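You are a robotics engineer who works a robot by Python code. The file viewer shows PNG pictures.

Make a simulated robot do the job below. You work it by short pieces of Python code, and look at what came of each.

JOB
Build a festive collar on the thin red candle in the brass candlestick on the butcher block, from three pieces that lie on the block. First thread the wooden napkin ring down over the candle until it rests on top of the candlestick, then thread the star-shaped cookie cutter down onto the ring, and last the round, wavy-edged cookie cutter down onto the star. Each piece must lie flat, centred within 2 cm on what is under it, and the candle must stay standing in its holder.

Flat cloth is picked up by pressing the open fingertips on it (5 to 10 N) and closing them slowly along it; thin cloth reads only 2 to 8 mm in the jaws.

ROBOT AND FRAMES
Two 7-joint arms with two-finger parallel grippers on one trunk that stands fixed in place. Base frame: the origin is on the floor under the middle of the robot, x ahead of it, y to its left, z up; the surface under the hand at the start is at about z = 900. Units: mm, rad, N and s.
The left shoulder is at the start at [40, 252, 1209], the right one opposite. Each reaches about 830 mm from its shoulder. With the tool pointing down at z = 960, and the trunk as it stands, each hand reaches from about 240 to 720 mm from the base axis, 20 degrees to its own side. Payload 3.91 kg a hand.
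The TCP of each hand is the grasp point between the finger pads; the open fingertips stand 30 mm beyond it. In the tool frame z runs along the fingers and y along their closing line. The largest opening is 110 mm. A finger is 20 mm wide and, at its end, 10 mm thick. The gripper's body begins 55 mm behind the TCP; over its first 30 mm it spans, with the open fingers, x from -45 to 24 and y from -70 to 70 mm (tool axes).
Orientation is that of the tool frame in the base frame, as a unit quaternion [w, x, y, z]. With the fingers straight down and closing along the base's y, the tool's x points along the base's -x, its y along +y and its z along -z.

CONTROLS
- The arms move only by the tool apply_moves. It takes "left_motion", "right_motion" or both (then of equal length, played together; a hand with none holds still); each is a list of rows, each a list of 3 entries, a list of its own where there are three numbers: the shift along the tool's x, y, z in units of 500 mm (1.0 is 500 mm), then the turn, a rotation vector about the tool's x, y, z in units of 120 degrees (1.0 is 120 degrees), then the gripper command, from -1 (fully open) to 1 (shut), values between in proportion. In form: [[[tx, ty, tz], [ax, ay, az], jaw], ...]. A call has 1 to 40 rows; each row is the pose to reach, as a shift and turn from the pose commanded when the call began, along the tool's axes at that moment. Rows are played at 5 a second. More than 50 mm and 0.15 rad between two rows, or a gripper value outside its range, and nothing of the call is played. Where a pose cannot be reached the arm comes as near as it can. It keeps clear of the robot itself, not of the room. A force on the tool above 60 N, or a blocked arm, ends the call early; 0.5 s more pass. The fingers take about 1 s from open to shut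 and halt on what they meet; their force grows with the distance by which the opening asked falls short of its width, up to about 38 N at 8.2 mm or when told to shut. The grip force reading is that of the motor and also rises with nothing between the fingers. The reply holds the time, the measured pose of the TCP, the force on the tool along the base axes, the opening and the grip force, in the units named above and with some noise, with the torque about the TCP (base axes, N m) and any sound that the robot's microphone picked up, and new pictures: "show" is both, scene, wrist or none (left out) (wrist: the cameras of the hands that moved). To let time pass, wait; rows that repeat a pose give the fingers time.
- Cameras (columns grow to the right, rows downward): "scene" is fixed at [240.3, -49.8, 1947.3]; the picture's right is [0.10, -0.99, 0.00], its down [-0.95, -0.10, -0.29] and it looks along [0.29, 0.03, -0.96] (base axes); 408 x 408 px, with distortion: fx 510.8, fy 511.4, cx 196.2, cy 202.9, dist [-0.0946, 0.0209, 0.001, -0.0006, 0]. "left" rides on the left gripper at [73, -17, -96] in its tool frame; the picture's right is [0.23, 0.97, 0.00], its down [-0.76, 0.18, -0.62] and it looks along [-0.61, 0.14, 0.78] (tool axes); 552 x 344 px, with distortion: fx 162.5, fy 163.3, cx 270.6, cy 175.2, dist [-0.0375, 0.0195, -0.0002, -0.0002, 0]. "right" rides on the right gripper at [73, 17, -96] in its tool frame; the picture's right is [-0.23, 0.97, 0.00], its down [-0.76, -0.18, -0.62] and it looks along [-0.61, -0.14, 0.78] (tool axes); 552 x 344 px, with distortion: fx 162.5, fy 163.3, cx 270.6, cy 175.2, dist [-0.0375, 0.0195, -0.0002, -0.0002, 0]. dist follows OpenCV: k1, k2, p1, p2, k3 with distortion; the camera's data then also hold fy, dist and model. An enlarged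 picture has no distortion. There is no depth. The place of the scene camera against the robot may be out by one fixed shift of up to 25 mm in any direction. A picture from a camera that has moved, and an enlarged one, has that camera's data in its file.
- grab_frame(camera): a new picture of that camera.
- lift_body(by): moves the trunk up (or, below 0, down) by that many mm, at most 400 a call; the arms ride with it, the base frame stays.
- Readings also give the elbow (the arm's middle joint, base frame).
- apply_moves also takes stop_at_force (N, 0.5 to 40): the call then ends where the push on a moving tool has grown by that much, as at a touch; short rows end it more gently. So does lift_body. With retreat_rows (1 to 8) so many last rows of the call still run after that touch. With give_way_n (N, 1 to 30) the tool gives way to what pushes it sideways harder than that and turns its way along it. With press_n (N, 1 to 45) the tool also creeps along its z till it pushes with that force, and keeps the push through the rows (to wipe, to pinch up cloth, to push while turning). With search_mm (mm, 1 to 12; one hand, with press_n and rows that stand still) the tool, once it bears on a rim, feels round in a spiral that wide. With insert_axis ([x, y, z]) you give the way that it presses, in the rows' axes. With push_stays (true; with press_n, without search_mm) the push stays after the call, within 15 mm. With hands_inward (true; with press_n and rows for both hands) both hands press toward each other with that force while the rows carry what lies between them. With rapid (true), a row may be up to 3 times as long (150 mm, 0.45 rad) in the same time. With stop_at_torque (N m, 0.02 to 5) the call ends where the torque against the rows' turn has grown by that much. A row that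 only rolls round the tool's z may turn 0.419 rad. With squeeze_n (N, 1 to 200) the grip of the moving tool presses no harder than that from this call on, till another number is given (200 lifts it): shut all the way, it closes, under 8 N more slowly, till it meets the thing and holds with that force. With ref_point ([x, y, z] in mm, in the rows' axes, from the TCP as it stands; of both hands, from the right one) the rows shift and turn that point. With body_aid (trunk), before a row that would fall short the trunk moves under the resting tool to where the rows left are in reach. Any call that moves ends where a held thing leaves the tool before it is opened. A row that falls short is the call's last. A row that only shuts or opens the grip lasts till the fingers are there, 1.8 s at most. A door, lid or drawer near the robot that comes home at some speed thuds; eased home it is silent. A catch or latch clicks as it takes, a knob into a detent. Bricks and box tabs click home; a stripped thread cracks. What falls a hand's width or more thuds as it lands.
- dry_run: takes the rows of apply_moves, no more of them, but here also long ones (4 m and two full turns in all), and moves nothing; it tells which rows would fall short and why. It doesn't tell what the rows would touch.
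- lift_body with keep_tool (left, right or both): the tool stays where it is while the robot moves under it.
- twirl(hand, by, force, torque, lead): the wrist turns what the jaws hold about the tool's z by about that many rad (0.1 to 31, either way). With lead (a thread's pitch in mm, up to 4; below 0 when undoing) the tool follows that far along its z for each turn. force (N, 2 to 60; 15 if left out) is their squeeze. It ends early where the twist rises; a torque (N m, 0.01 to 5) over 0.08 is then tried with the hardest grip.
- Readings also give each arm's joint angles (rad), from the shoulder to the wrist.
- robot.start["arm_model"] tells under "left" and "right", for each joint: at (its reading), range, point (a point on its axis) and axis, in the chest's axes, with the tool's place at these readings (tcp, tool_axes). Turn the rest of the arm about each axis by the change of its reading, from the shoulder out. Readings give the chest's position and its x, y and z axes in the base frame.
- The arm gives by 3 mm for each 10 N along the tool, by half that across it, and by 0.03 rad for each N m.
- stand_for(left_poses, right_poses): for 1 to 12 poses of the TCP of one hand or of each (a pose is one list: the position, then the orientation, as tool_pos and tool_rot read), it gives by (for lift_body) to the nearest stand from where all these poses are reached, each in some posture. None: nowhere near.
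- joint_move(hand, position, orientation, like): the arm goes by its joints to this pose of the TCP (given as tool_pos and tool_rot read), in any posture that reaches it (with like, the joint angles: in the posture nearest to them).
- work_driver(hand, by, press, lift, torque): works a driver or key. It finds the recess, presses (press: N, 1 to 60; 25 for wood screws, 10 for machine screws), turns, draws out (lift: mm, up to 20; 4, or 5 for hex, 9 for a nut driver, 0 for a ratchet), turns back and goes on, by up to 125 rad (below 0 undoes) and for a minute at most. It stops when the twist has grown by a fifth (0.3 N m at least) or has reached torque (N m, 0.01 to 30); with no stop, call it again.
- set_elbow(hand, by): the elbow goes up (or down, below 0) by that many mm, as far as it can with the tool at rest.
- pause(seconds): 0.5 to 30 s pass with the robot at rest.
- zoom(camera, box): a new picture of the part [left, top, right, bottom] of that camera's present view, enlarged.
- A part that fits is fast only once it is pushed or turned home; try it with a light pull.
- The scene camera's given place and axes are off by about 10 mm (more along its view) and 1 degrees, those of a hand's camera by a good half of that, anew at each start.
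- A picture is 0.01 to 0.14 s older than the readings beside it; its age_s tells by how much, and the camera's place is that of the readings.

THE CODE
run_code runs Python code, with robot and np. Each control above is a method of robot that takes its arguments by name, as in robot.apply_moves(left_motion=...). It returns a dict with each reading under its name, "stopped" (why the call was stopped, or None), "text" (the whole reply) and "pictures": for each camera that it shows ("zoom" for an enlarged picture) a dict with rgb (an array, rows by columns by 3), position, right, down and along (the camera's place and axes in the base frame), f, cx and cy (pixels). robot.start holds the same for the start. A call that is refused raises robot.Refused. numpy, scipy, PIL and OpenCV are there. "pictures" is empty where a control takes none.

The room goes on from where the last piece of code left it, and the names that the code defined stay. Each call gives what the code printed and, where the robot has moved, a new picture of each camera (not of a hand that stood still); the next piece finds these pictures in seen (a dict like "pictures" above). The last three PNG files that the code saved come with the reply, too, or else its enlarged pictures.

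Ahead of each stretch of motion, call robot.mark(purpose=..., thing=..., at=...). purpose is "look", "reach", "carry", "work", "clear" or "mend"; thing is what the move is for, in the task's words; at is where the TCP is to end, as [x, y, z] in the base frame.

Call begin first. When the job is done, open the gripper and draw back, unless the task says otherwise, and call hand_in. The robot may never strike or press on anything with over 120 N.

Request:
begin()

```text
The code runs in /workdir/runs/start0.
clock: 0.0
left_tool_pos: [348.2, 111.3, 1358.9]
left_tool_rot: [0.0, 0.0, 1.0, 0.0]
left_contact_force: [-0.6, -0.5, 0.2]
left_wrist_torque: [-0.01, 0.0, -0.02]
left_finger_gap: 110.0
left_grasp_force: 0.0
left_joint angles: [2.527, 0.461, -1.307, 1.644, -0.894, 2.011, -1.721]
left_elbow: [285.6, 371.3, 1401.3]
right_tool_pos: [390.9, -183.3, 1358.6]
right_tool_rot: [0.0, 0.0, 1.0, 0.0]
right_contact_force: [0.0, 0.0, 0.0]
right_wrist_torque: [-0.02, 0.01, -0.01]
right_finger_gap: 109.9
right_grasp_force: 0.0
right_joint angles: [2.606, 0.611, -1.501, 1.58, -0.927, 2.011, -2.002]
right_elbow: [260.1, -416.9, 1401.1]
trunk travel left (down, up): [-465.0, 50.0]
chest position: [20.3, 0.7, 1216.3]
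chest axes: [[0.9502, 0.0, -0.3117], [0.0, 1.0, 0.0], [0.3117, 0.0, 0.9502]]
at 0 s; pictures: scene, right, left
```

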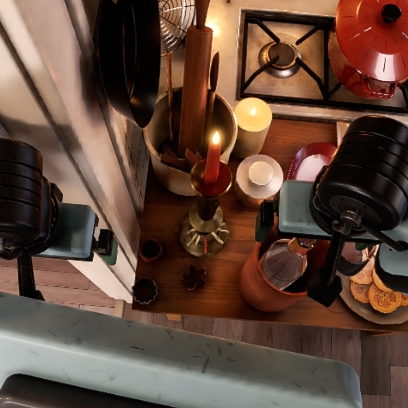

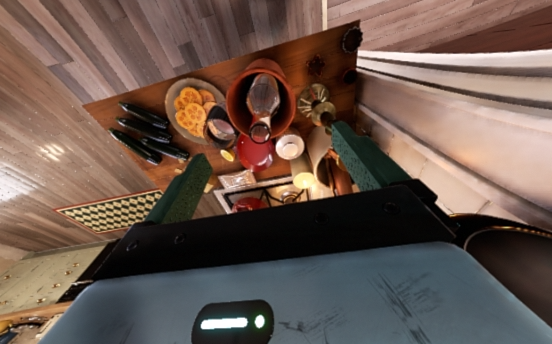

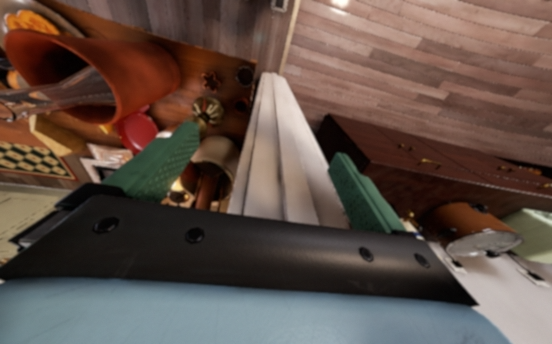

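```python
import numpy as np, cv2, json
from PIL import Image
print(robot.start.keys())
for k,v in robot.start['pictures'].items():
    print(k,{a:(b if a!='rgb' else b.shape) for a,b in v.items()})
print(robot.start['arm_model'])
z1=robot.zoom(camera='scene',box=[110,190,250,330])
z2=robot.zoom(camera='scene',box=[140,110,290,260])
z3=robot.zoom(camera='scene',box=[0,0,408,408])
for i,z in enumerate([z1,z2,z3]):
    p=z['pictures']['zoom']; print({a:(b if a!='rgb' else b.shape) for a,b in p.items()})
    Image.fromarray(p['rgb']).save(f'z{i}.png')
```

```text
dict_keys(['stopped', 'text', 'clock', 'left_tool_pos', 'left_tool_rot', 'left_contact_force', 'left_wrist_torque', 'left_finger_gap', 'left_grasp_force', 'left_joint angles', 'left_elbow', 'right_tool_pos', 'right_tool_rot', 'right_contact_force', 'right_wrist_torque', 'right_finger_gap', 'right_grasp_force', 'right_joint angles', 'right_elbow', 'trunk travel left (down, up)', 'chest position', 'chest axes', 'pictures', 'arm_model'])
scene {'position': array([ 240.3,  -49.8, 1947.3]), 'right': array([ 0.104 , -0.9946,  0.    ]), 'down': array([-0.9507, -0.0994, -0.2937]), 'along': array([ 0.2921,  0.0305, -0.9559]), 'f': 510.8, 'cx': 196.2, 'cy': 202.9, 'fy': 511.4, 'dist': array([-0.0946,  0.0209,  0.001 , -0.0006,  0.    ]), 'model': 'radial', 'age_s': 0.108, 'rgb': (408, 408, 3)}
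right {'position': array([ 318.3, -163.5, 1453.4]), 'right': array([2.275e-01, 9.737e-01, 1.000e-04]), 'down': array([ 0.7616, -0.178 ,  0.6231]), 'along': array([ 0.6068, -0.1418, -0.7822]), 'f': 162.5, 'cx': 270.6, 'cy': 175.2, 'fy': 163.3, 'dist': array([-0.0375,  0.0195, -0.0002, -0.0002,  0.    ]), 'model': 'radial', 'age_s': 0.046, 'rgb': (344, 552, 3)}
left {'position': array([ 274.5,   93.3, 1454.1]), 'right': array([-0.2276,  0.9737, -0.0022]), 'down': array([0.761 , 0.1792, 0.6235]), 'along': array([ 0.6075,  0.1403, -0.7818]), 'f': 162.5, 'cx': 270.6, 'cy': 175.2, 'fy': 163.3, 'dist': array([-0.0375,  0.0195, -0.0002, -0.0002,  0.    ]), 'model': 'radial', 'age_s': 0.032, 'rgb': (344, 552, 3)}
{'left': {'at': [2.52689, 0.46112, -1.3069, 1.6441, -0.89396, 2.00992, -1.72159], 'range': [[-1.15192, 2.96706], [-0.40143, 2.56563], [-2.56563, 2.56563], [0.03491, 2.51327], [-2.86234, 2.86234], [-2.00713, 2.00713], [-3.00197, 3.00197]], 'point': [[20.0, 182.0, 0.0], [20.0, 252.0, 0.0], [71.6, 296.4, 73.0], [192.9, 374.2, 258.5], [208.2, 297.6, 325.4], [207.5, 110.7, 418.7], [224.6, 110.7, 366.4]], 'axis': [[0.0, -1.0, 0.0], [-0.8169, 0.0, 0.5768], [-0.5165, -0.445, -0.7316], [0.8556, -0.2336, -0.462], [0.0033, 0.8948, -0.4465], [0.9394, 0.1503, 0.3081], [-0.3116, 0.0001, 0.9502]], 'slides': [False, False, False, False, False, False, False], 'tcp': [266.7, 110.7, 238.1], 'tool_axes': [[-0.9502, -0.0001, -0.3116], [-0.0001, 1.0, -0.0001], [0.3116, -0.0001, -0.9502]]}, 'right': {'at': [2.60647, 0.61034, -1.50011, 1.579, -0.92729, 2.00992, -2.00259], 'range': [[-1.15192, 2.96706], [-0.40143, 2.56563], [-2.56563, 2.56563], [0.03491, 2.51327], [-2.86234, 2.86234], [-2.00713, 2.00713], [-3.00197, 3.00197]], 'point': [[20.0, -182.0, 0.0], [20.0, -252.0, 0.0], [61.7, -309.2, 70.4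], [166.0, -418.2, 250.4], [200.9, -354.4, 323.0], [248.4, -182.7, 432.1], [265.6, -182.7, 379.8]], 'axis': [[0.0, -1.0, 0.0], [0.8602, 0.0, -0.5099], [0.4178, -0.5732, 0.7049], [-0.8787, -0.0578, 0.4738], [0.2274, 0.8221, 0.522], [-0.863, 0.4184, -0.2831], [0.3117, 0.0, -0.9502]], 'slides': [False, False, False, False, False, False, False], 'tcp': [307.6, -182.7, 251.5], 'tool_axes': [[-0.9502, 0.0, -0.3117], [0.0, 1.0, 0.0], [0.3117, 0.0, -0.9502]]}}
{'position': array([ 240.3,  -49.8, 1947.3]), 'right': array([ 0.104 , -0.9946,  0.    ]), 'down': array([-0.9507, -0.0994, -0.2937]), 'along': array([ 0.2921,  0.0305, -0.9559]), 'f': 1477.6, 'cx': 251.2, 'cy': 37.7, 'age_s': 0.108, 'rgb': (408, 408, 3)}
{'position': array([ 240.3,  -49.8, 1947.3]), 'right': array([ 0.104 , -0.9946,  0.    ]), 'down': array([-0.9507, -0.0994, -0.2937]), 'along': array([ 0.2921,  0.0305, -0.9559]), 'f': 1381.1, 'cx': 152.5, 'cy': 252.8, 'age_s': 0.108, 'rgb': (408, 408, 3)}
{'position': array([ 240.3,  -49.8, 1947.3]), 'right': array([ 0.104 , -0.9946,  0.    ]), 'down': array([-0.9507, -0.0994, -0.2937]), 'along': array([ 0.2921,  0.0305, -0.9559]), 'f': 495.3, 'cx': 195.6, 'cy': 203.2, 'age_s': 0.108, 'rgb': (408, 408, 3)}
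at 0 s; pictures: z0.png, z1.png, z2.png
```

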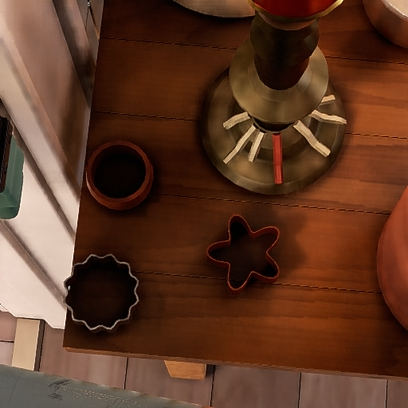

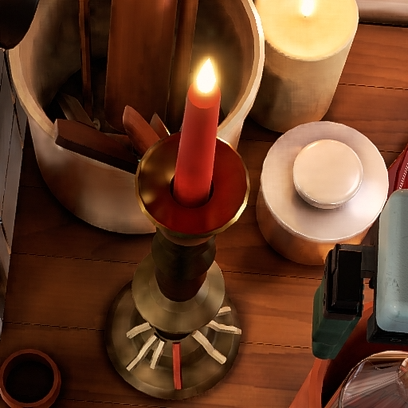

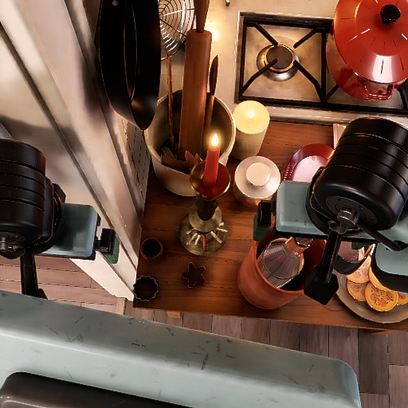

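```python
Z={}
def zoom(cam,box,name,up=2):
    z=robot.zoom(camera=cam,box=box); p=z['pictures']['zoom']; Z[name]=p
    im=Image.fromarray(p['rgb']); 
    if up!=1: im=im.resize((im.width*up,im.height*up),Image.LANCZOS)
    im.save(name+'.png'); print(name,p['rgb'].shape,p['f'],p['cx'],p['cy'])
    return p
Z['z0']=z1['pictures']['zoom'];Z['z1']=z2['pictures']['zoom'];Z['z2']=z3['pictures']['zoom']
zoom('right',[260,10,400,150],'r0')
zoom('left',[160,50,300,190],'l0')
zoom('right',[0,0,552,344],'r1')
```

```text
r0 (347, 552, 3) 396.3 128.3 407.7
l0 (347, 552, 3) 397.6 376.8 309.9
r1 (347, 552, 3) 161.7 271.9 176.3
at 0 s; pictures: r0.png, l0.png, r1.png
```

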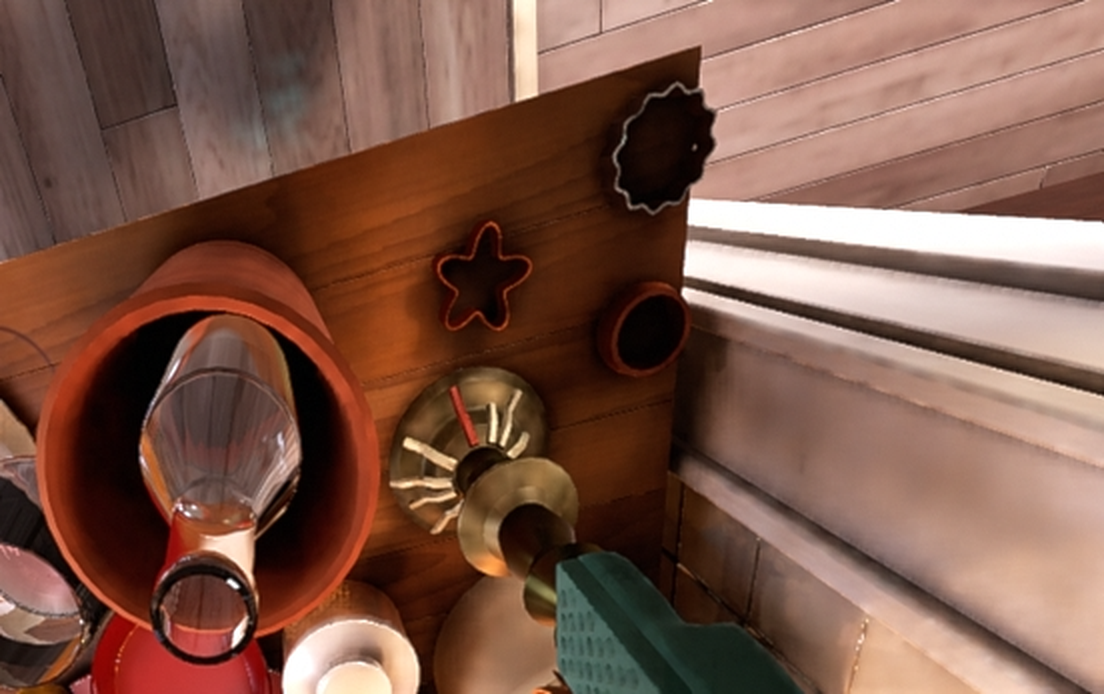

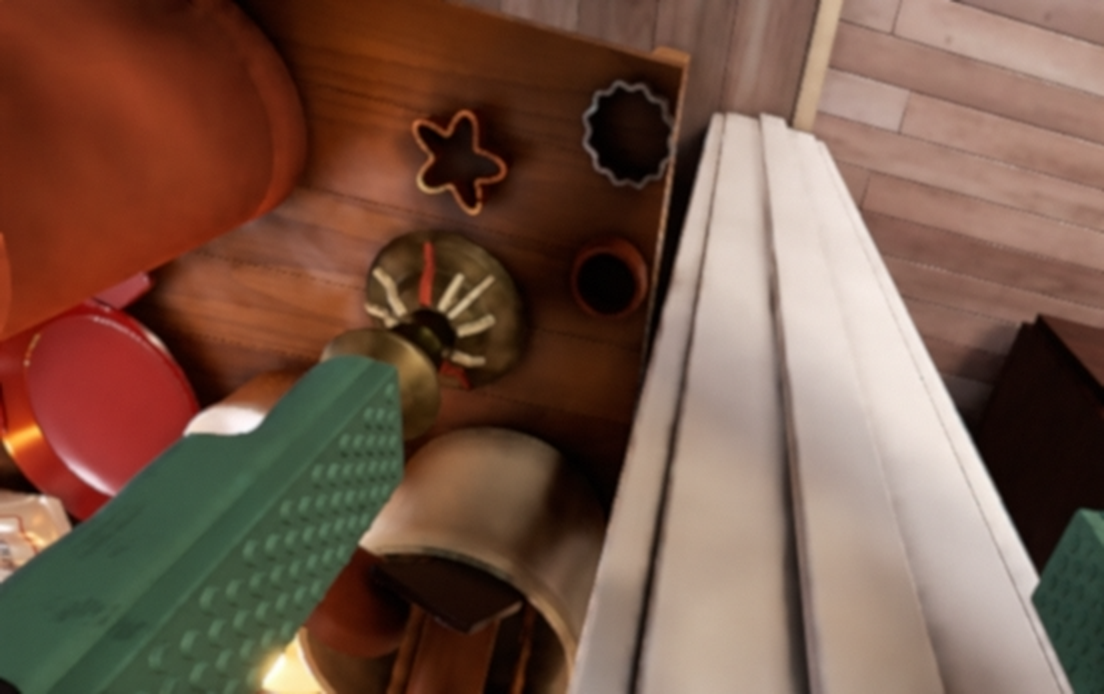

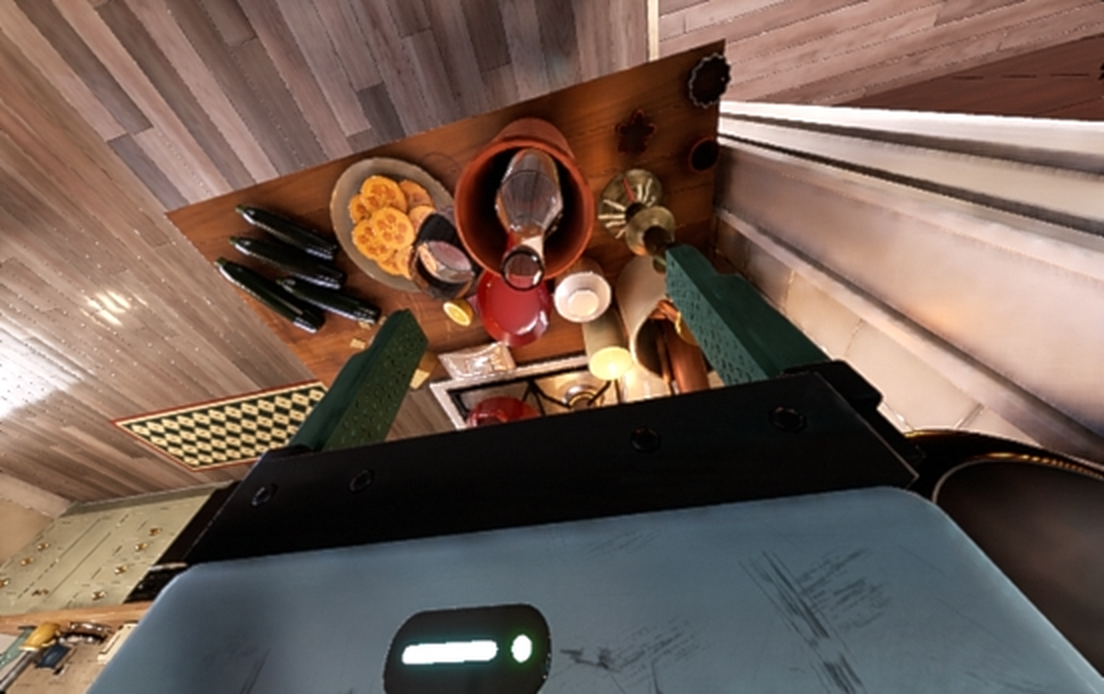

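```python
def ray(p,u,v):
    if 'dist' in p:
        K=np.array([[p['f'],0,p['cx']],[0,p.get('fy',p['f']),p['cy']],[0,0,1]])
        x,y=cv2.undistortPoints(np.array([[[u,v]]],float),K,np.array(p['dist']))[0,0]
    else: x=(u-p['cx'])/p['f'];y=(v-p['cy'])/p['f']
    d=x*np.array(p['right'])+y*np.array(p['down'])+np.array(p['along'])
    return np.array(p['position'],float),d/np.linalg.norm(d)
def tri(*obs):
    A=np.zeros((3,3));b=np.zeros(3);R=[]
    for p,u,v in obs:
        o,d=ray(p,u,v);M=np.eye(3)-np.outer(d,d);A+=M;b+=M@o;R.append((o,M))
    X=np.linalg.solve(A,b)
    return X.round(1),[round(float(np.linalg.norm(M@(X-o))),1) for o,M in R]
def onz(p,u,v,z):
    o,d=ray(p,u,v);return (o+d*(z-o[2])/d[2]).round(1)
def proj(p,X):
    X=np.atleast_2d(X)-p['position'];x=X@p['right'];y=X@p['down'];z=X@p['along'];x=x/z;y=y/z
    if 'dist' in p:
        k1,k2,p1,p2,k3=p['dist'];r=x*x+y*y;s=1+k1*r+k2*r*r+k3*r**3
        x,y=x*s+2*p1*x*y+p2*(r+2*x*x),y*s+p1*(r+2*y*y)+2*p2*x*y
    return np.c_[x*p['f']+p['cx'],y*p.get('fy',p['f'])+p['cy']]
F={'star':[(244,253),(485,278),(458,160)],'wavy':[(102,292),(665,148),(628,134)],'ring':[(118,172),(653,327),(607,282)],'corner':[(64,348),(700,46),(683,67)],'redwaxend':[(278,183),(454,388),(428,241)]}
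for k,(a,b,c) in F.items():
    o=[(Z['z0'],*a),(Z['r0'],b[0]/2,b[1]/2),(Z['l0'],c[0]/2,c[1]/2)]
    print(k,tri(*o),tri(*o[1:]),tri(o[0],o[1]),tri(o[0],o[2]))
print('flame',tri((Z['z1'],206,80),(Z['l0'],282/2,680/2)))
zoom('scene',[175,120,255,200],'s_top')
zoom('scene',[125,230,215,320],'s_p')
zoom('left',[0,0,552,344],'l1')
```

```text
star (array([387.8, -44.5, 947.5]), [16.6, 10.5, 6.5]) (array([386.1, -52.9, 941.6]), [1.6, 1.6]) (array([406. , -27.1, 824.7]), [6.3, 6.3]) (array([ 377.8,  -31.5, 1012.6]), [5.8, 5.8])
wavy (array([354.7,  47.6, 935.4]), [17.4, 9.0, 9.1]) (array([352.5,  38.3, 936.9]), [1.5, 1.5]) (array([362.6,  72.9, 851.4]), [6.3, 6.3]) (array([ 341.2,   51.1, 1048.5]), [4.4, 4.4])
ring (array([435.5,  46.5, 938.4]), [18.7, 10.1, 10.0]) (array([431.1,  36.5, 942.7]), [2.7, 2.7]) (array([455.8,  75.5, 840.9]), [5.4, 5.4]) (array([ 415.8,   50. , 1028. ]), [9.0, 9.0])
corner (array([318.7,  71.3, 908.4]), [17.4, 8.3, 9.7]) (array([317.4,  61.5, 911.8]), [1.2, 1.2]) (array([321.6,  97.5, 829.3]), [6.0, 6.0]) (array([ 308.8,   69.8, 1049.8]), [1.4, 1.4])
redwaxend (array([438.1, -63.3, 941.4]), [17.6, 10.6, 7.3]) (array([436.3, -72.2, 935.4]), [0.9, 0.9]) (array([473.3, -46.2, 784.4]), [3.7, 3.7]) (array([425.5, -49.8, 998.7]), [8.2, 8.2])
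flame (array([ 574.2,  -53.9, 1189.1]), [10.9, 10.9])
s_top (408, 408, 3) 2595.8 108.0 422.6
s_p (408, 408, 3) 2301.1 322.6 -121.9
l1 (347, 552, 3) 161.7 271.9 176.3
at 0 s; pictures: s_top.png, s_p.png, l1.png
```

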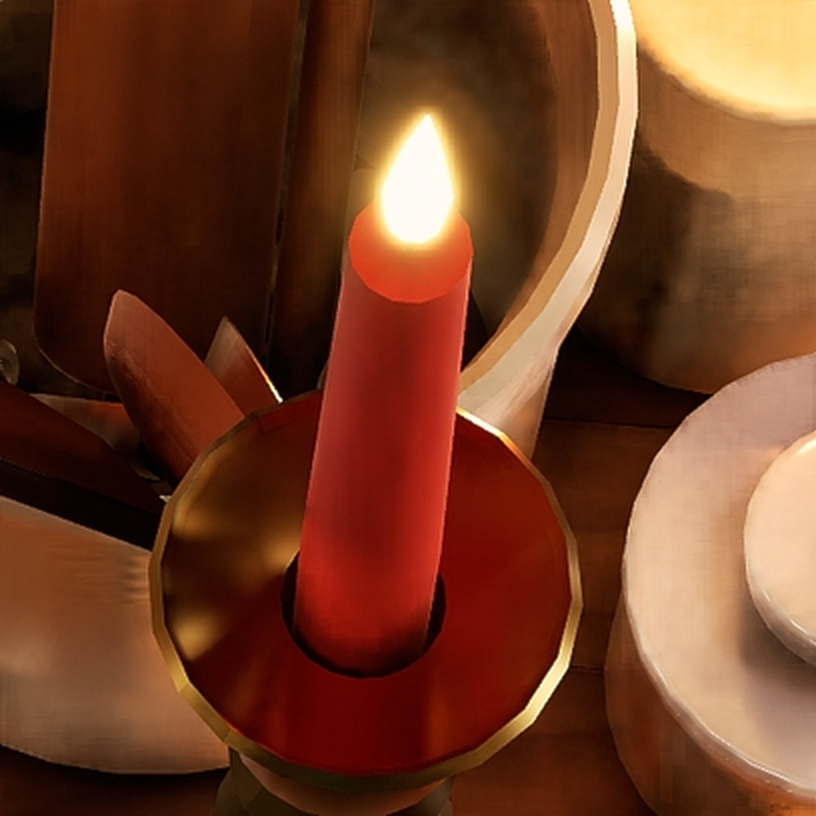

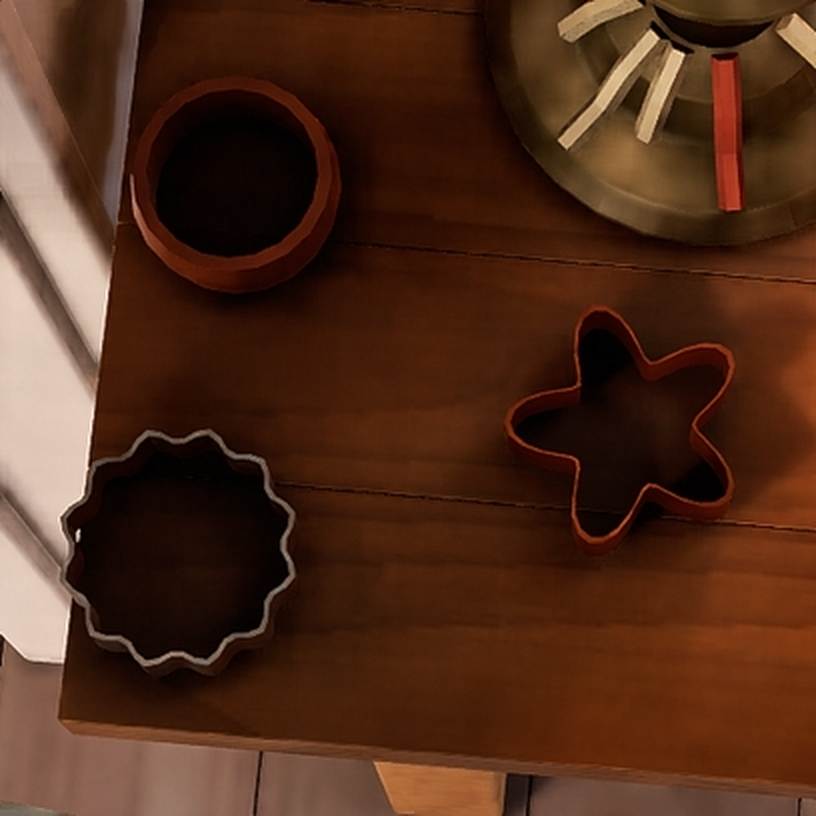

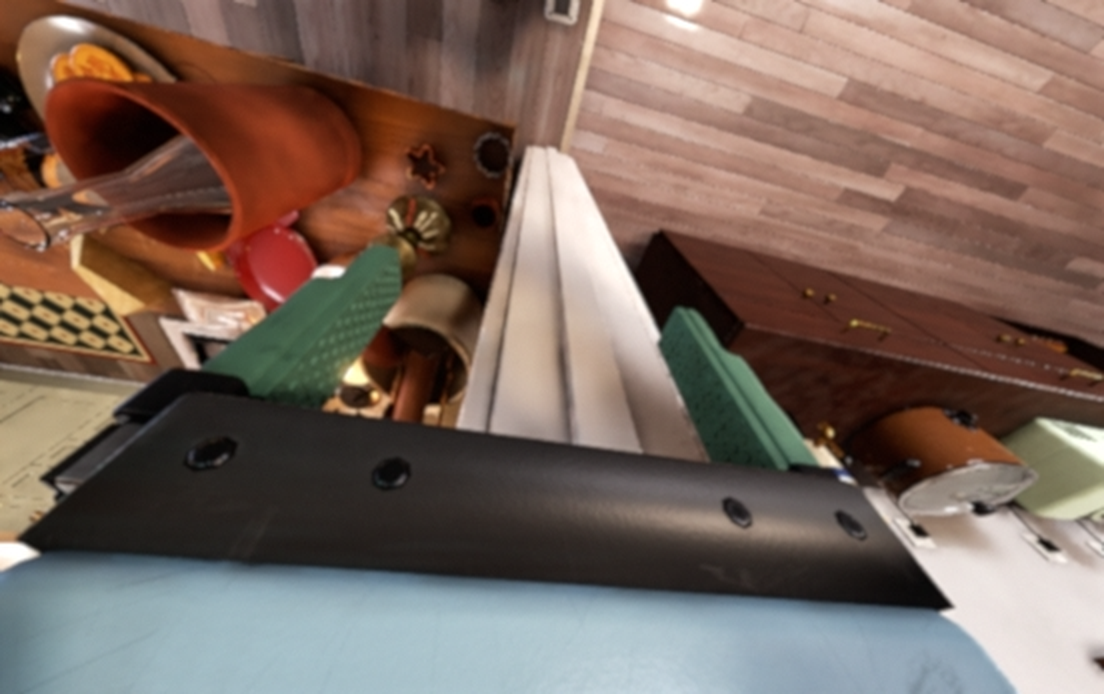

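```python
for k in ['r0','l0','r1','l1']: print(k,Z[k]['position'],Z[k]['right'],Z[k]['along'])
print('frame floor pts (left cam)')
for u,v in [(712,114),(724,114),(760,117),(783,120),(790,130),(812,135),(824,142)]:
    print((u,v),onz(Z['l0'],u/2,v/2,0))
print('frame edges at z=1000 and 1200')
for u,v in [(575,690),(635,690),(805,690),(945,690),(1062,690)]:
    o,d=ray(Z['l0'],u/2,v/2); print((u,v),'azim',np.degrees(np.arctan2(d[1],d[0])).round(1))
for u,v in [(690,200),(1100,222),(1100,300),(1100,385),(1100,430),(1100,460),(690,300),(1060,690),(675,450),(675,475),(950,690)]:
    o,d=ray(Z['r0'],u/2,v/2); print('r',(u,v),'azim',np.degrees(np.arctan2(d[1],d[0])).round(1))
zoom('scene',[228,110,408,320],'s_rg')
zoom('scene',[0,130,190,320],'s_lg')
zoom('scene',[0,0,220,220],'s_wall')
```

```text
r0 [ 318.3 -163.5 1453.4] [2.275e-01 9.737e-01 1.000e-04] [ 0.6068 -0.1418 -0.7822]
l0 [ 274.5   93.3 1454.1] [-0.2276  0.9737 -0.0022] [ 0.6075  0.1403 -0.7818]
r1 [ 318.3 -163.5 1453.4] [2.275e-01 9.737e-01 1.000e-04] [ 0.6068 -0.1418 -0.7822]
l1 [ 274.5   93.3 1454.1] [-0.2276  0.9737 -0.0022] [ 0.6075  0.1403 -0.7818]
frame floor pts (left cam)
(712, 114) [441.5  62.9   0. ]
(724, 114) [437.3  81.    0. ]
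(760, 117) [428.4 136.4   0. ]
(783, 120) [424.1 172.2   0. ]
(790, 130) [434.6 186.2   0. ]
(812, 135) [433.2 221.6   0. ]
(824, 142) [438.1 242.7   0. ]
frame edges at z=1000 and 1200
(575, 690) azim -4.9
(635, 690) azim 0.9
(805, 690) azim 18.4
(945, 690) azim 32.2
(1062, 690) azim 42.3
r (690, 200) azim 75.2
r (1100, 222) azim 74.8
r (1100, 300) azim 70.7
r (1100, 385) azim 66.3
r (1100, 430) azim 64.0
r (1100, 460) azim 62.5
r (690, 300) azim 65.0
r (1060, 690) azim 50.6
r (675, 450) azim 50.4
r (675, 475) azim 48.3
r (950, 690) azim 47.1
s_rg (408, 408, 3) 973.1 -13.6 180.5
s_lg (408, 408, 3) 1077.1 421.0 156.5
s_wall (408, 408, 3) 921.8 364.2 376.9
at 0 s; pictures: s_rg.png, s_lg.png, s_wall.png
```

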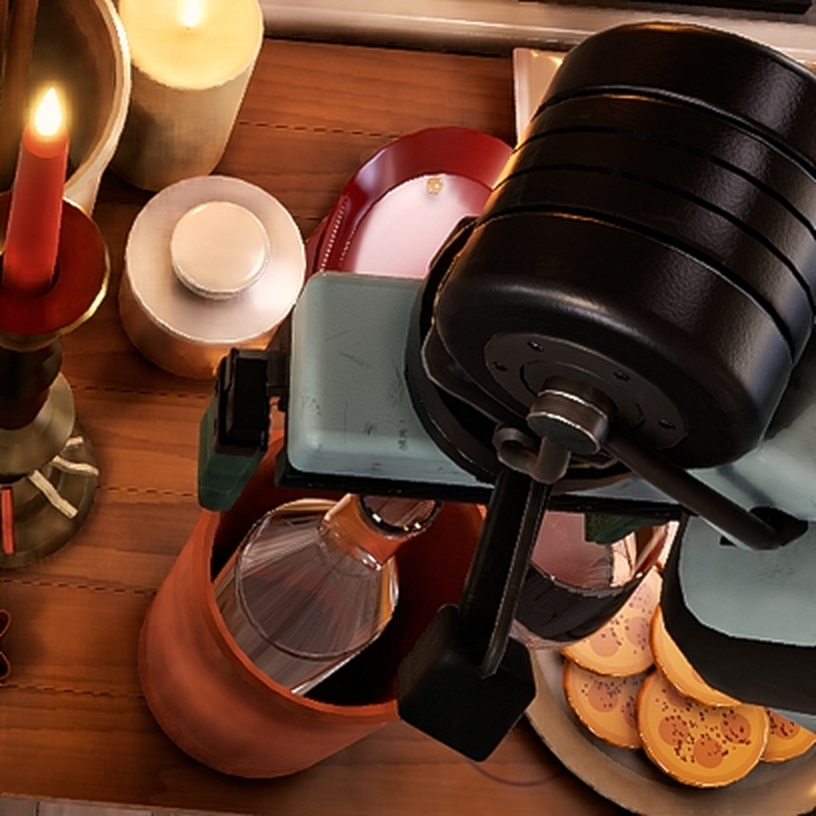

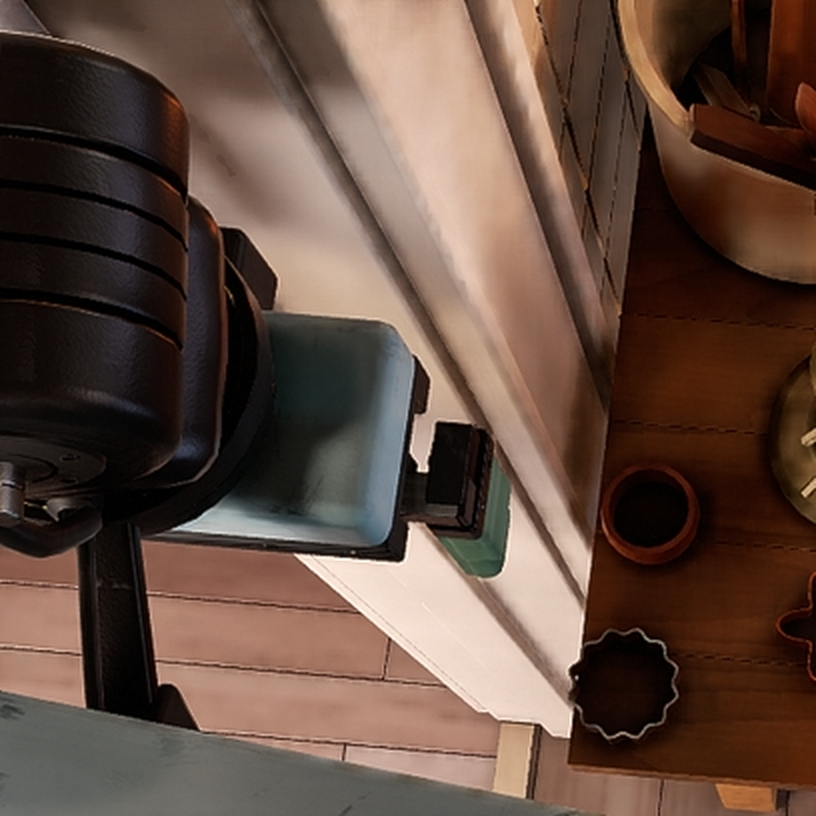

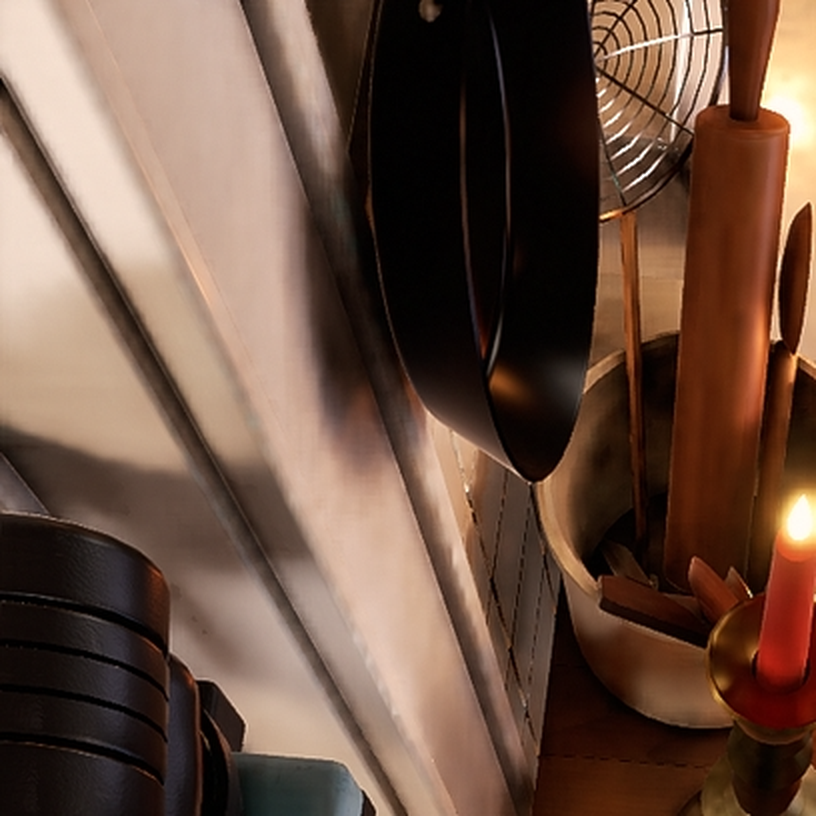

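```python
def gam(name,g=0.6,up=2):
    a=(255*(Z[name]['rgb']/255.)**g).astype(np.uint8);im=Image.fromarray(a);im=im.resize((im.width*up,im.height*up),Image.LANCZOS);im.save(name+'.png')
zoom('right',[285,18,397,88],'r2');gam('r2')
zoom('left',[180,60,292,130],'l2');gam('l2')
zoom('right',[200,50,390,168],'r3');gam('r3')
```

```text
r2 (347, 552, 3) 785.1 -70.2 769.2
l2 (347, 552, 3) 787.6 446.6 565.0
r3 (347, 552, 3) 464.1 204.9 364.4
at 0 s; pictures: r2.png, l2.png, r3.png
```

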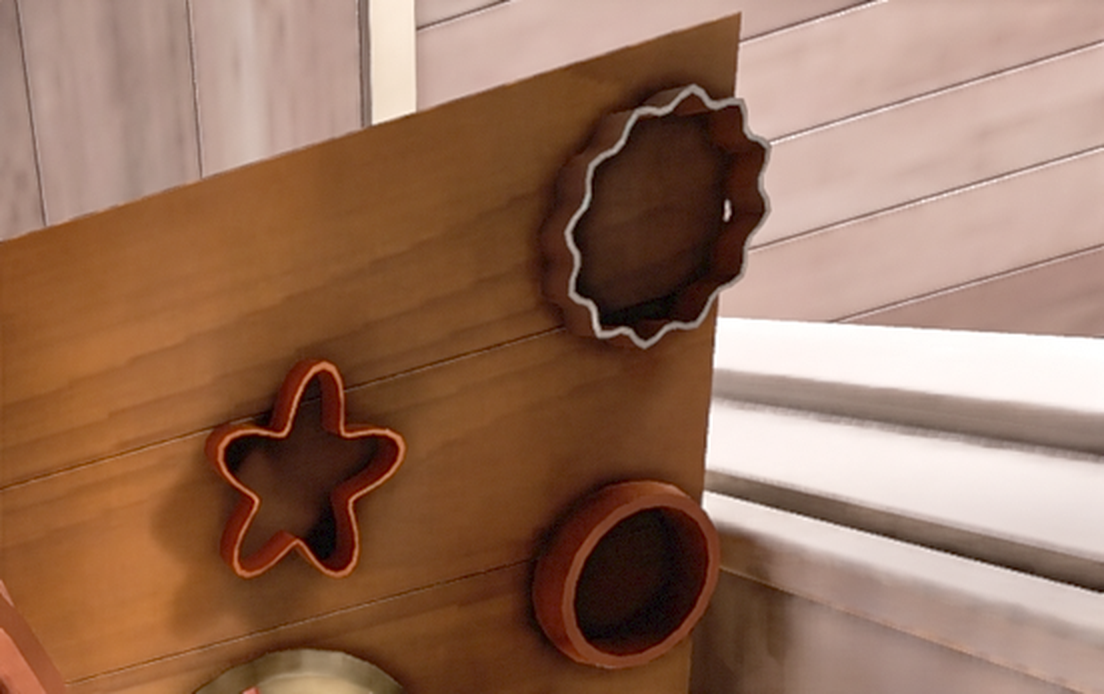

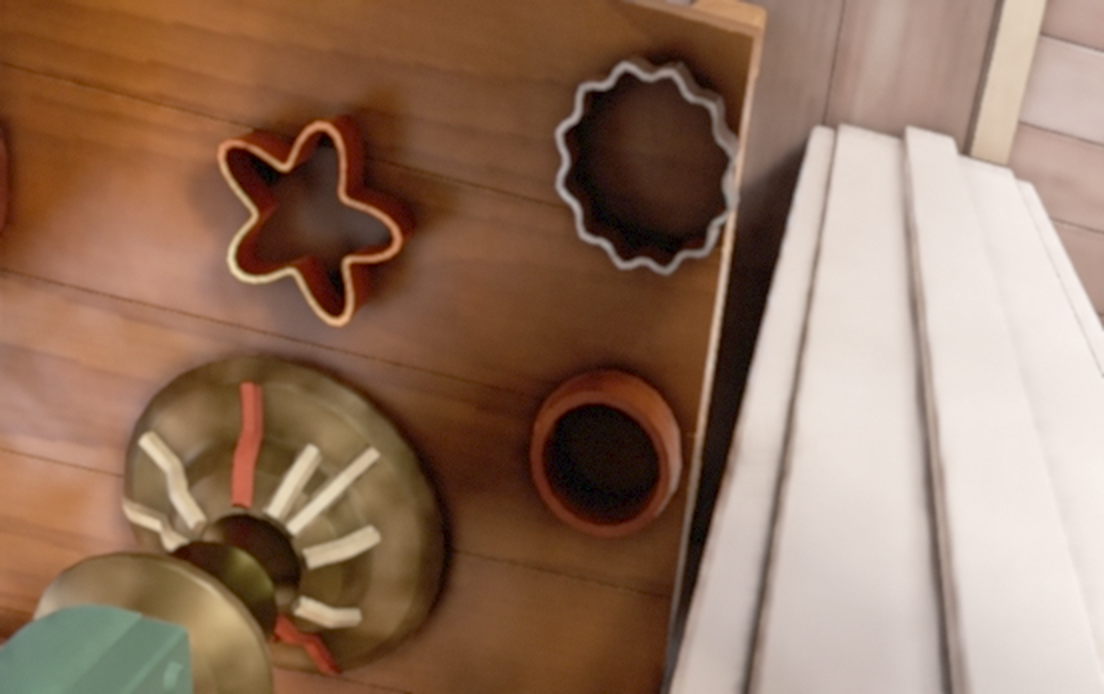

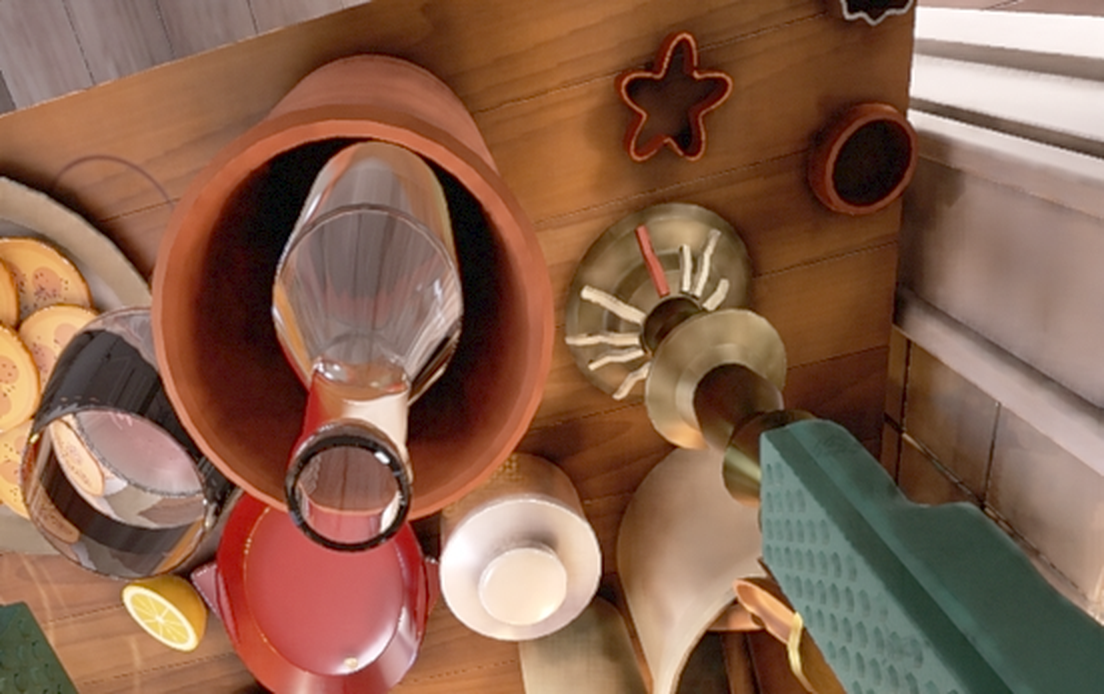

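```python
from scipy.spatial.transform import Rotation as Rot
from scipy.optimize import least_squares
np.set_printoptions(suppress=True,linewidth=160,precision=3)
def camof(n): return {'s':'scene','z':'scene','r':'right','l':'left'}[n[0]]
CAL={c:np.zeros(6) for c in ['scene','right','left']}
def cor(n,cal=None):
    p=dict(Z[n]);c=(cal or CAL)[camof(n)]
    R=np.c_[p['right'],p['down'],p['along']]
    p['position']=p['position']+R@c[:3];R=R@Rot.from_rotvec(c[3:]).as_matrix()
    p['right'],p['down'],p['along']=R.T;return p
def px(u,v,up=2): return (u+.5)/up-.5,(v+.5)/up-.5
OBS={
't168':{'s_p':(595,541),'r2':(323,366),'l2':(323,125)},
't96':{'s_p':(509,425),'r2':(401,440),'l2':(399,240)},
't21':{'s_p':(598,310),'r2':(341,574),'l2':(338,322)},
't-45':{'s_p':(729,350),'r2':(243,574),'l2':(238,273)},
't-124':{'s_p':(727,499),'r2':(222,443),'l2':(224,150)},
'i1':{'s_p':(577,459),'r2':(343,434),'l2':(343,199)},
'i2':{'s_p':(579,386),'r2':(352,499),'l2':(346,261)},
'i3':{'s_p':(648,363),'r2':(298,541),'l2':(294,271)},
'i4':{'s_p':(694,426),'r2':(256,498),'l2':(255,213)},
'i5':{'s_p':(647,486),'r2':(285,434),'l2':(285,168)},
'corner':{'s_p':(59,718),'r2':(741,12),'l2':(754,38)},
'wax':{'s_p':(732,209),'l2':(251,384),'r3':(641,228)},
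'wax2':{'s_p':(565,146),'l2':(374,452),'r3':(716,232)},
'fl1':{'s_lg':(535,725),'l2':(970,157)},
'fl2':{'s_lg':(500,722),'l2':(1006,164)},
}
ZP={'corner':(900,4),'fl1':(3,5),'fl2':(3,5)}
def T(d): return tri(*[(cor(n),*px(*uv)) for n,uv in d.items()])
def BA(OBS,ZP,verbose=True):
    global CAL
    keys=list(OBS);cams=['scene','right','left']
    x0=np.r_[np.concatenate([CAL[c] for c in cams]),np.concatenate([T(OBS[k])[0] for k in keys])]
    sig=np.r_[[15,15,20,.012,.012,.012],[4,4,5,.007,.007,.007],[4,4,5,.007,.007,.007]]
    def f(x):
        cal={c:x[6*i:6*i+6] for i,c in enumerate(cams)};r=list(x[:18]/sig)
        P={n:cor(n,cal) for k in keys for n in OBS[k]}
        for i,k in enumerate(keys):
            X=x[18+3*i:21+3*i]
            for n,uv in OBS[k].items(): r+=list((proj(P[n],X)[0]-px(*uv))/1.2)
            if k in ZP: r.append((X[2]-ZP[k][0])/ZP[k][1])
        return np.array(r)
    s=least_squares(f,x0,x_scale=np.r_[sig,np.ones(3*len(keys))*5],loss='soft_l1')
    CAL={c:s.x[6*i:6*i+6] for i,c in enumerate(cams)}
    PT={k:s.x[18+3*i:21+3*i] for i,k in enumerate(keys)}
    if verbose:
        print('cost',s.cost);print(CAL)
        for k in keys: print(k,PT[k].round(1),T(OBS[k])[1])
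    return PT
PT=BA(OBS,ZP)
def OZ(n,u,v,z): return onz(cor(n),*px(u,v),z)
print('ring',T({'s_p':(234,171),'r2':(642,578),'l2':(602,460)}))
print('wavy',T({'s_p':(179,549),'r2':(668,215),'l2':(647,168)}))
print('base',T({'z0':(550,240),'r3':(659,303),'l2':(286,514)}))
print('mid disc',T({'z0':(558,148),'r3':(716,379),'l0':(380,385)}))
print('bottle top',T({'s_rg':(398,495),'r3':(348,490),'l1':(22,228)}))
print('cooler top',T({'s_rg':(345,570),'r3':(352,316),'l1':(140,165)}))
for z in range(1080,1300,20): print(z,OZ('s_top',365,588,z),OZ('s_top',411,245,z),OZ('s_top',428,115,z))
```

```text
cost 9.011032527139616
{'scene': array([-1.677, 13.21 , 13.566,  0.001,  0.023,  0.004]), 'right': array([-0.785,  1.957, -1.12 , -0.002, -0.   ,  0.   ]), 'left': array([ 0.949, -0.556,  1.164,  0.003,  0.009,  0.002])}
t168 [364.  -47.  926.7] [0.2, 0.6, 0.4]
t96 [387.5 -25.7 923.8] [0.2, 1.0, 0.9]
t21 [415.3 -42.9 922.2] [0.3, 0.2, 0.1]
t-45 [408.4 -71.8 924.9] [0.6, 0.5, 0.4]
t-124 [375.9 -74.6 925.6] [0.2, 0.3, 0.5]
i1 [381.4 -41.5 924.7] [0.2, 0.1, 0.1]
i2 [397.1 -40.1 926.1] [0.2, 0.1, 0.1]
i3 [403.8 -55.1 925. ] [0.3, 0.2, 0.2]
i4 [390.8 -66.2 925.4] [0.2, 0.1, 0.1]
i5 [377.1 -57.4 925.9] [0.3, 0.4, 0.2]
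corner [317.6  66.5 899.9] [0.0, 0.0, 0.1]
wax [441.3 -70.4 917.7] [0.2, 0.2, 0.1]
wax2 [452.2 -31.9 918.3] [0.4, 0.6, 0.4]
fl1 [423.6 200.6   2.9] [0.5, 0.5]
fl2 [422.1 230.4   3.2] [0.3, 0.3]
ring (array([436.2,  40.6, 926.7]), [1.1, 0.7, 0.5])
wavy (array([353.7,  43. , 922.1]), [0.4, 0.3, 0.2])
base (array([485.4, -62.7, 907. ]), [3.7, 2.2, 1.7])
mid disc (array([ 485.9,  -62.1, 1031.7]), [1.8, 1.6, 0.5])
bottle top (array([ 407.9, -200.5, 1248.2]), [0.7, 1.5, 1.6])
cooler top (array([ 391.2, -199.5, 1163.5]), [5.3, 1.9, 3.7])
1080 [ 544.1  -64.  1080. ] [ 609.6  -66.6 1080. ] [ 635.1  -67.6 1080. ]
1100 [ 536.8  -63.6 1100. ] [ 600.7  -66.2 1100. ] [ 625.7  -67.1 1100. ]
1120 [ 529.4  -63.3 1120. ] [ 591.8  -65.8 1120. ] [ 616.2  -66.7 1120. ]
1140 [ 522.1  -62.9 1140. ] [ 582.9  -65.4 1140. ] [ 606.7  -66.3 1140. ]
1160 [ 514.7  -62.6 1160. ] [ 574.  -65. 1160.] [ 597.2  -65.8 1160. ]
1180 [ 507.4  -62.2 1180. ] [ 565.1  -64.5 1180. ] [ 587.7  -65.4 1180. ]
1200 [ 500.   -61.9 1200. ] [ 556.2  -64.1 1200. ] [ 578.2  -65.  1200. ]
1220 [ 492.7  -61.5 1220. ] [ 547.4  -63.7 1220. ] [ 568.7  -64.5 1220. ]
1240 [ 485.3  -61.2 1240. ] [ 538.5  -63.3 1240. ] [ 559.2  -64.1 1240. ]
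1260 [ 477.9  -60.8 1260. ] [ 529.6  -62.9 1260. ] [ 549.7  -63.7 1260. ]
1280 [ 470.6  -60.5 1280. ] [ 520.7  -62.5 1280. ] [ 540.2  -63.2 1280. ]
at 0 s; pictures: none, as the robot has not moved
```

```python
def onplane(p,u,v,n,c):
    o,d=ray(p,u,v);n=np.array(n,float);return o+d*(c-n@o)/(n@d)
def q2R(q): return Rot.from_quat([q[1],q[2],q[3],q[0]]).as_matrix()
def R2q(R): x,y,z,w=Rot.from_matrix(R).as_quat();return [w,x,y,z]
S=robot.start
P0=np.array(S['right_tool_pos']);R0=q2R(S['right_tool_rot'])
zoom('right',[310,105,440,200],'rf1');gam('rf1')
zoom('right',[125,140,255,235],'rf2');gam('rf2')
zoom('right',[400,190,552,344],'rpan');gam('rpan')
for y in [0,15,30,45]: print('pan',onplane(cor('s_wall'),*px(535,482),[0,1,0],y).round(),onplane(cor('r1'),*px(905,436),[0,1,0],y).round(),onplane(cor('r1'),*px(1100,465),[0,1,0],y).round())
for z in [1420,1450,1480]: print('black thing',OZ('s_lg',276,272,z),OZ('s_lg',240,230,z),'teal',OZ('s_lg',405,330,z),OZ('s_lg',400,545,z))
def Rt(phi,psi):
    f,s=np.radians([phi,psi]);h=np.array([np.cos(s),np.sin(s),0]);k=np.array([0,0,1.])
    z=np.sin(f)*h-np.cos(f)*k;x=np.cos(f)*h+np.sin(f)*k
    return np.c_[x,np.cross(z,x),z]
def FK(q,hand='right',st=None):
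    st=st or S;m=robot.start['arm_model'][hand];R=np.eye(3);t=np.zeros(3);pts=[]
    for i in range(7):
        p=np.array(m['point'][i]);pts.append(R@p+t)
        Ri=Rot.from_rotvec(np.array(m['axis'][i])*(q[i]-m['at'][i])).as_matrix()
        t=t+R@(p-Ri@p);R=R@Ri
    C=np.array(st['chest axes']).T;c=np.array(st['chest position'])
    return C@(R@np.array(m['tcp'])+t)+c,C@R@np.array(m['tool_axes']).T,np.array(pts)@C.T+c
def IK(P,R,q0,hand='right'):
    rg=np.array(robot.start['arm_model'][hand]['range'])
    def f(q):
        p,r,_=FK(q,hand);return np.r_[p-P,300*Rot.from_matrix(R.T@r).as_rotvec(),1.0*(q-q0)]
    s=least_squares(f,np.clip(q0,rg[:,0]+.02,rg[:,1]-.02),bounds=(rg[:,0],rg[:,1]));return s.x,np.linalg.norm(s.fun[:6])
print(FK(S['right_joint angles'])[:2])
q=np.array(S['right_joint angles']);q[6]+=2.7
for nm,P,ps in [('ring',[422,34,934],25),('star',[375,-49,932],-12),('wavy',[339,38,932],20),('top',[471,-67,1435],20),('top',[470,-59,1435],-12),('dish',[471,-67,1275],20)]:
    qq,e=IK(np.array(P,float),Rt(50,ps),q);print(nm,qq,round(e,1),FK(qq)[2][[3,5]].round().tolist(), robot.stand_for(right_poses=[list(P)+R2q(Rt(50,ps))])['text'])
```

```text
rf1 (347, 552, 3) 585.8 -106.2 255.8
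rf2 (347, 552, 3) 585.8 571.2 128.1
rpan (347, 552, 3) 363.3 -137.3 -31.8
pan [ 397.    0. 1575.] [ 513.    0. 1342.] [ 460.    0. 1392.]
pan [ 448.   15. 1466.] [ 530.   15. 1331.] [ 473.   15. 1387.]
pan [ 499.   30. 1357.] [ 548.   30. 1321.] [ 486.   30. 1381.]
pan [ 550.   45. 1248.] [ 566.   45. 1311.] [ 499.   45. 1375.]
black thing [ 386.2   95.7 1420. ] [ 396.2  106.5 1420. ] teal [ 374.5   61.7 1420. ] [ 321.3   54.7 1420. ]
black thing [ 377.1   87.2 1450. ] [ 386.5   97.3 1450. ] teal [ 366.1   55.2 1450. ] [ 316.    48.6 1450. ]
black thing [ 368.    78.7 1480. ] [ 376.9   88.2 1480. ] teal [ 357.7   48.7 1480. ] [ 310.7   42.5 1480. ]
(array([ 390.888, -182.424, 1358.89 ]), array([[-1.   ,  0.001, -0.002],
       [ 0.001,  1.   , -0.002],
       [ 0.002, -0.002, -1.   ]]))
ring [ 1.63   0.303 -1.849  2.106 -2.857  1.359  1.614] 0.0 [[353.0, -323.0, 1119.0], [290.0, -28.0, 1056.0]] by: 0.0
star [ 1.718  0.179 -1.996  2.216 -2.622  1.935  2.297] 0.0 [[365.0, -284.0, 1142.0], [233.0, -19.0, 1054.0]] by: 0.0
wavy [ 1.665  0.127 -1.988  2.257 -2.857  1.674  1.909] 0.0 [[362.0, -266.0, 1124.0], [202.0, -12.0, 1054.0]] by: 0.0
top [ 2.652  0.501 -1.433  1.668 -1.523  1.434  0.928] 0.0 [[258.0, -385.0, 1425.0], [334.0, -117.0, 1557.0]] by: 0.0
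top [ 2.789  0.272 -1.603  1.533 -1.581  1.703  1.392] 0.0 [[244.0, -312.0, 1467.0], [328.0, -29.0, 1557.0]] by: 0.0
dish [ 2.349  0.612 -1.454  2.089 -1.86   1.368  1.216] 0.0 [[297.0, -418.0, 1342.0], [334.0, -117.0, 1397.0]] by: 0.0
at 0 s; pictures: scene, rf1.png, rf2.png, rpan.png
```

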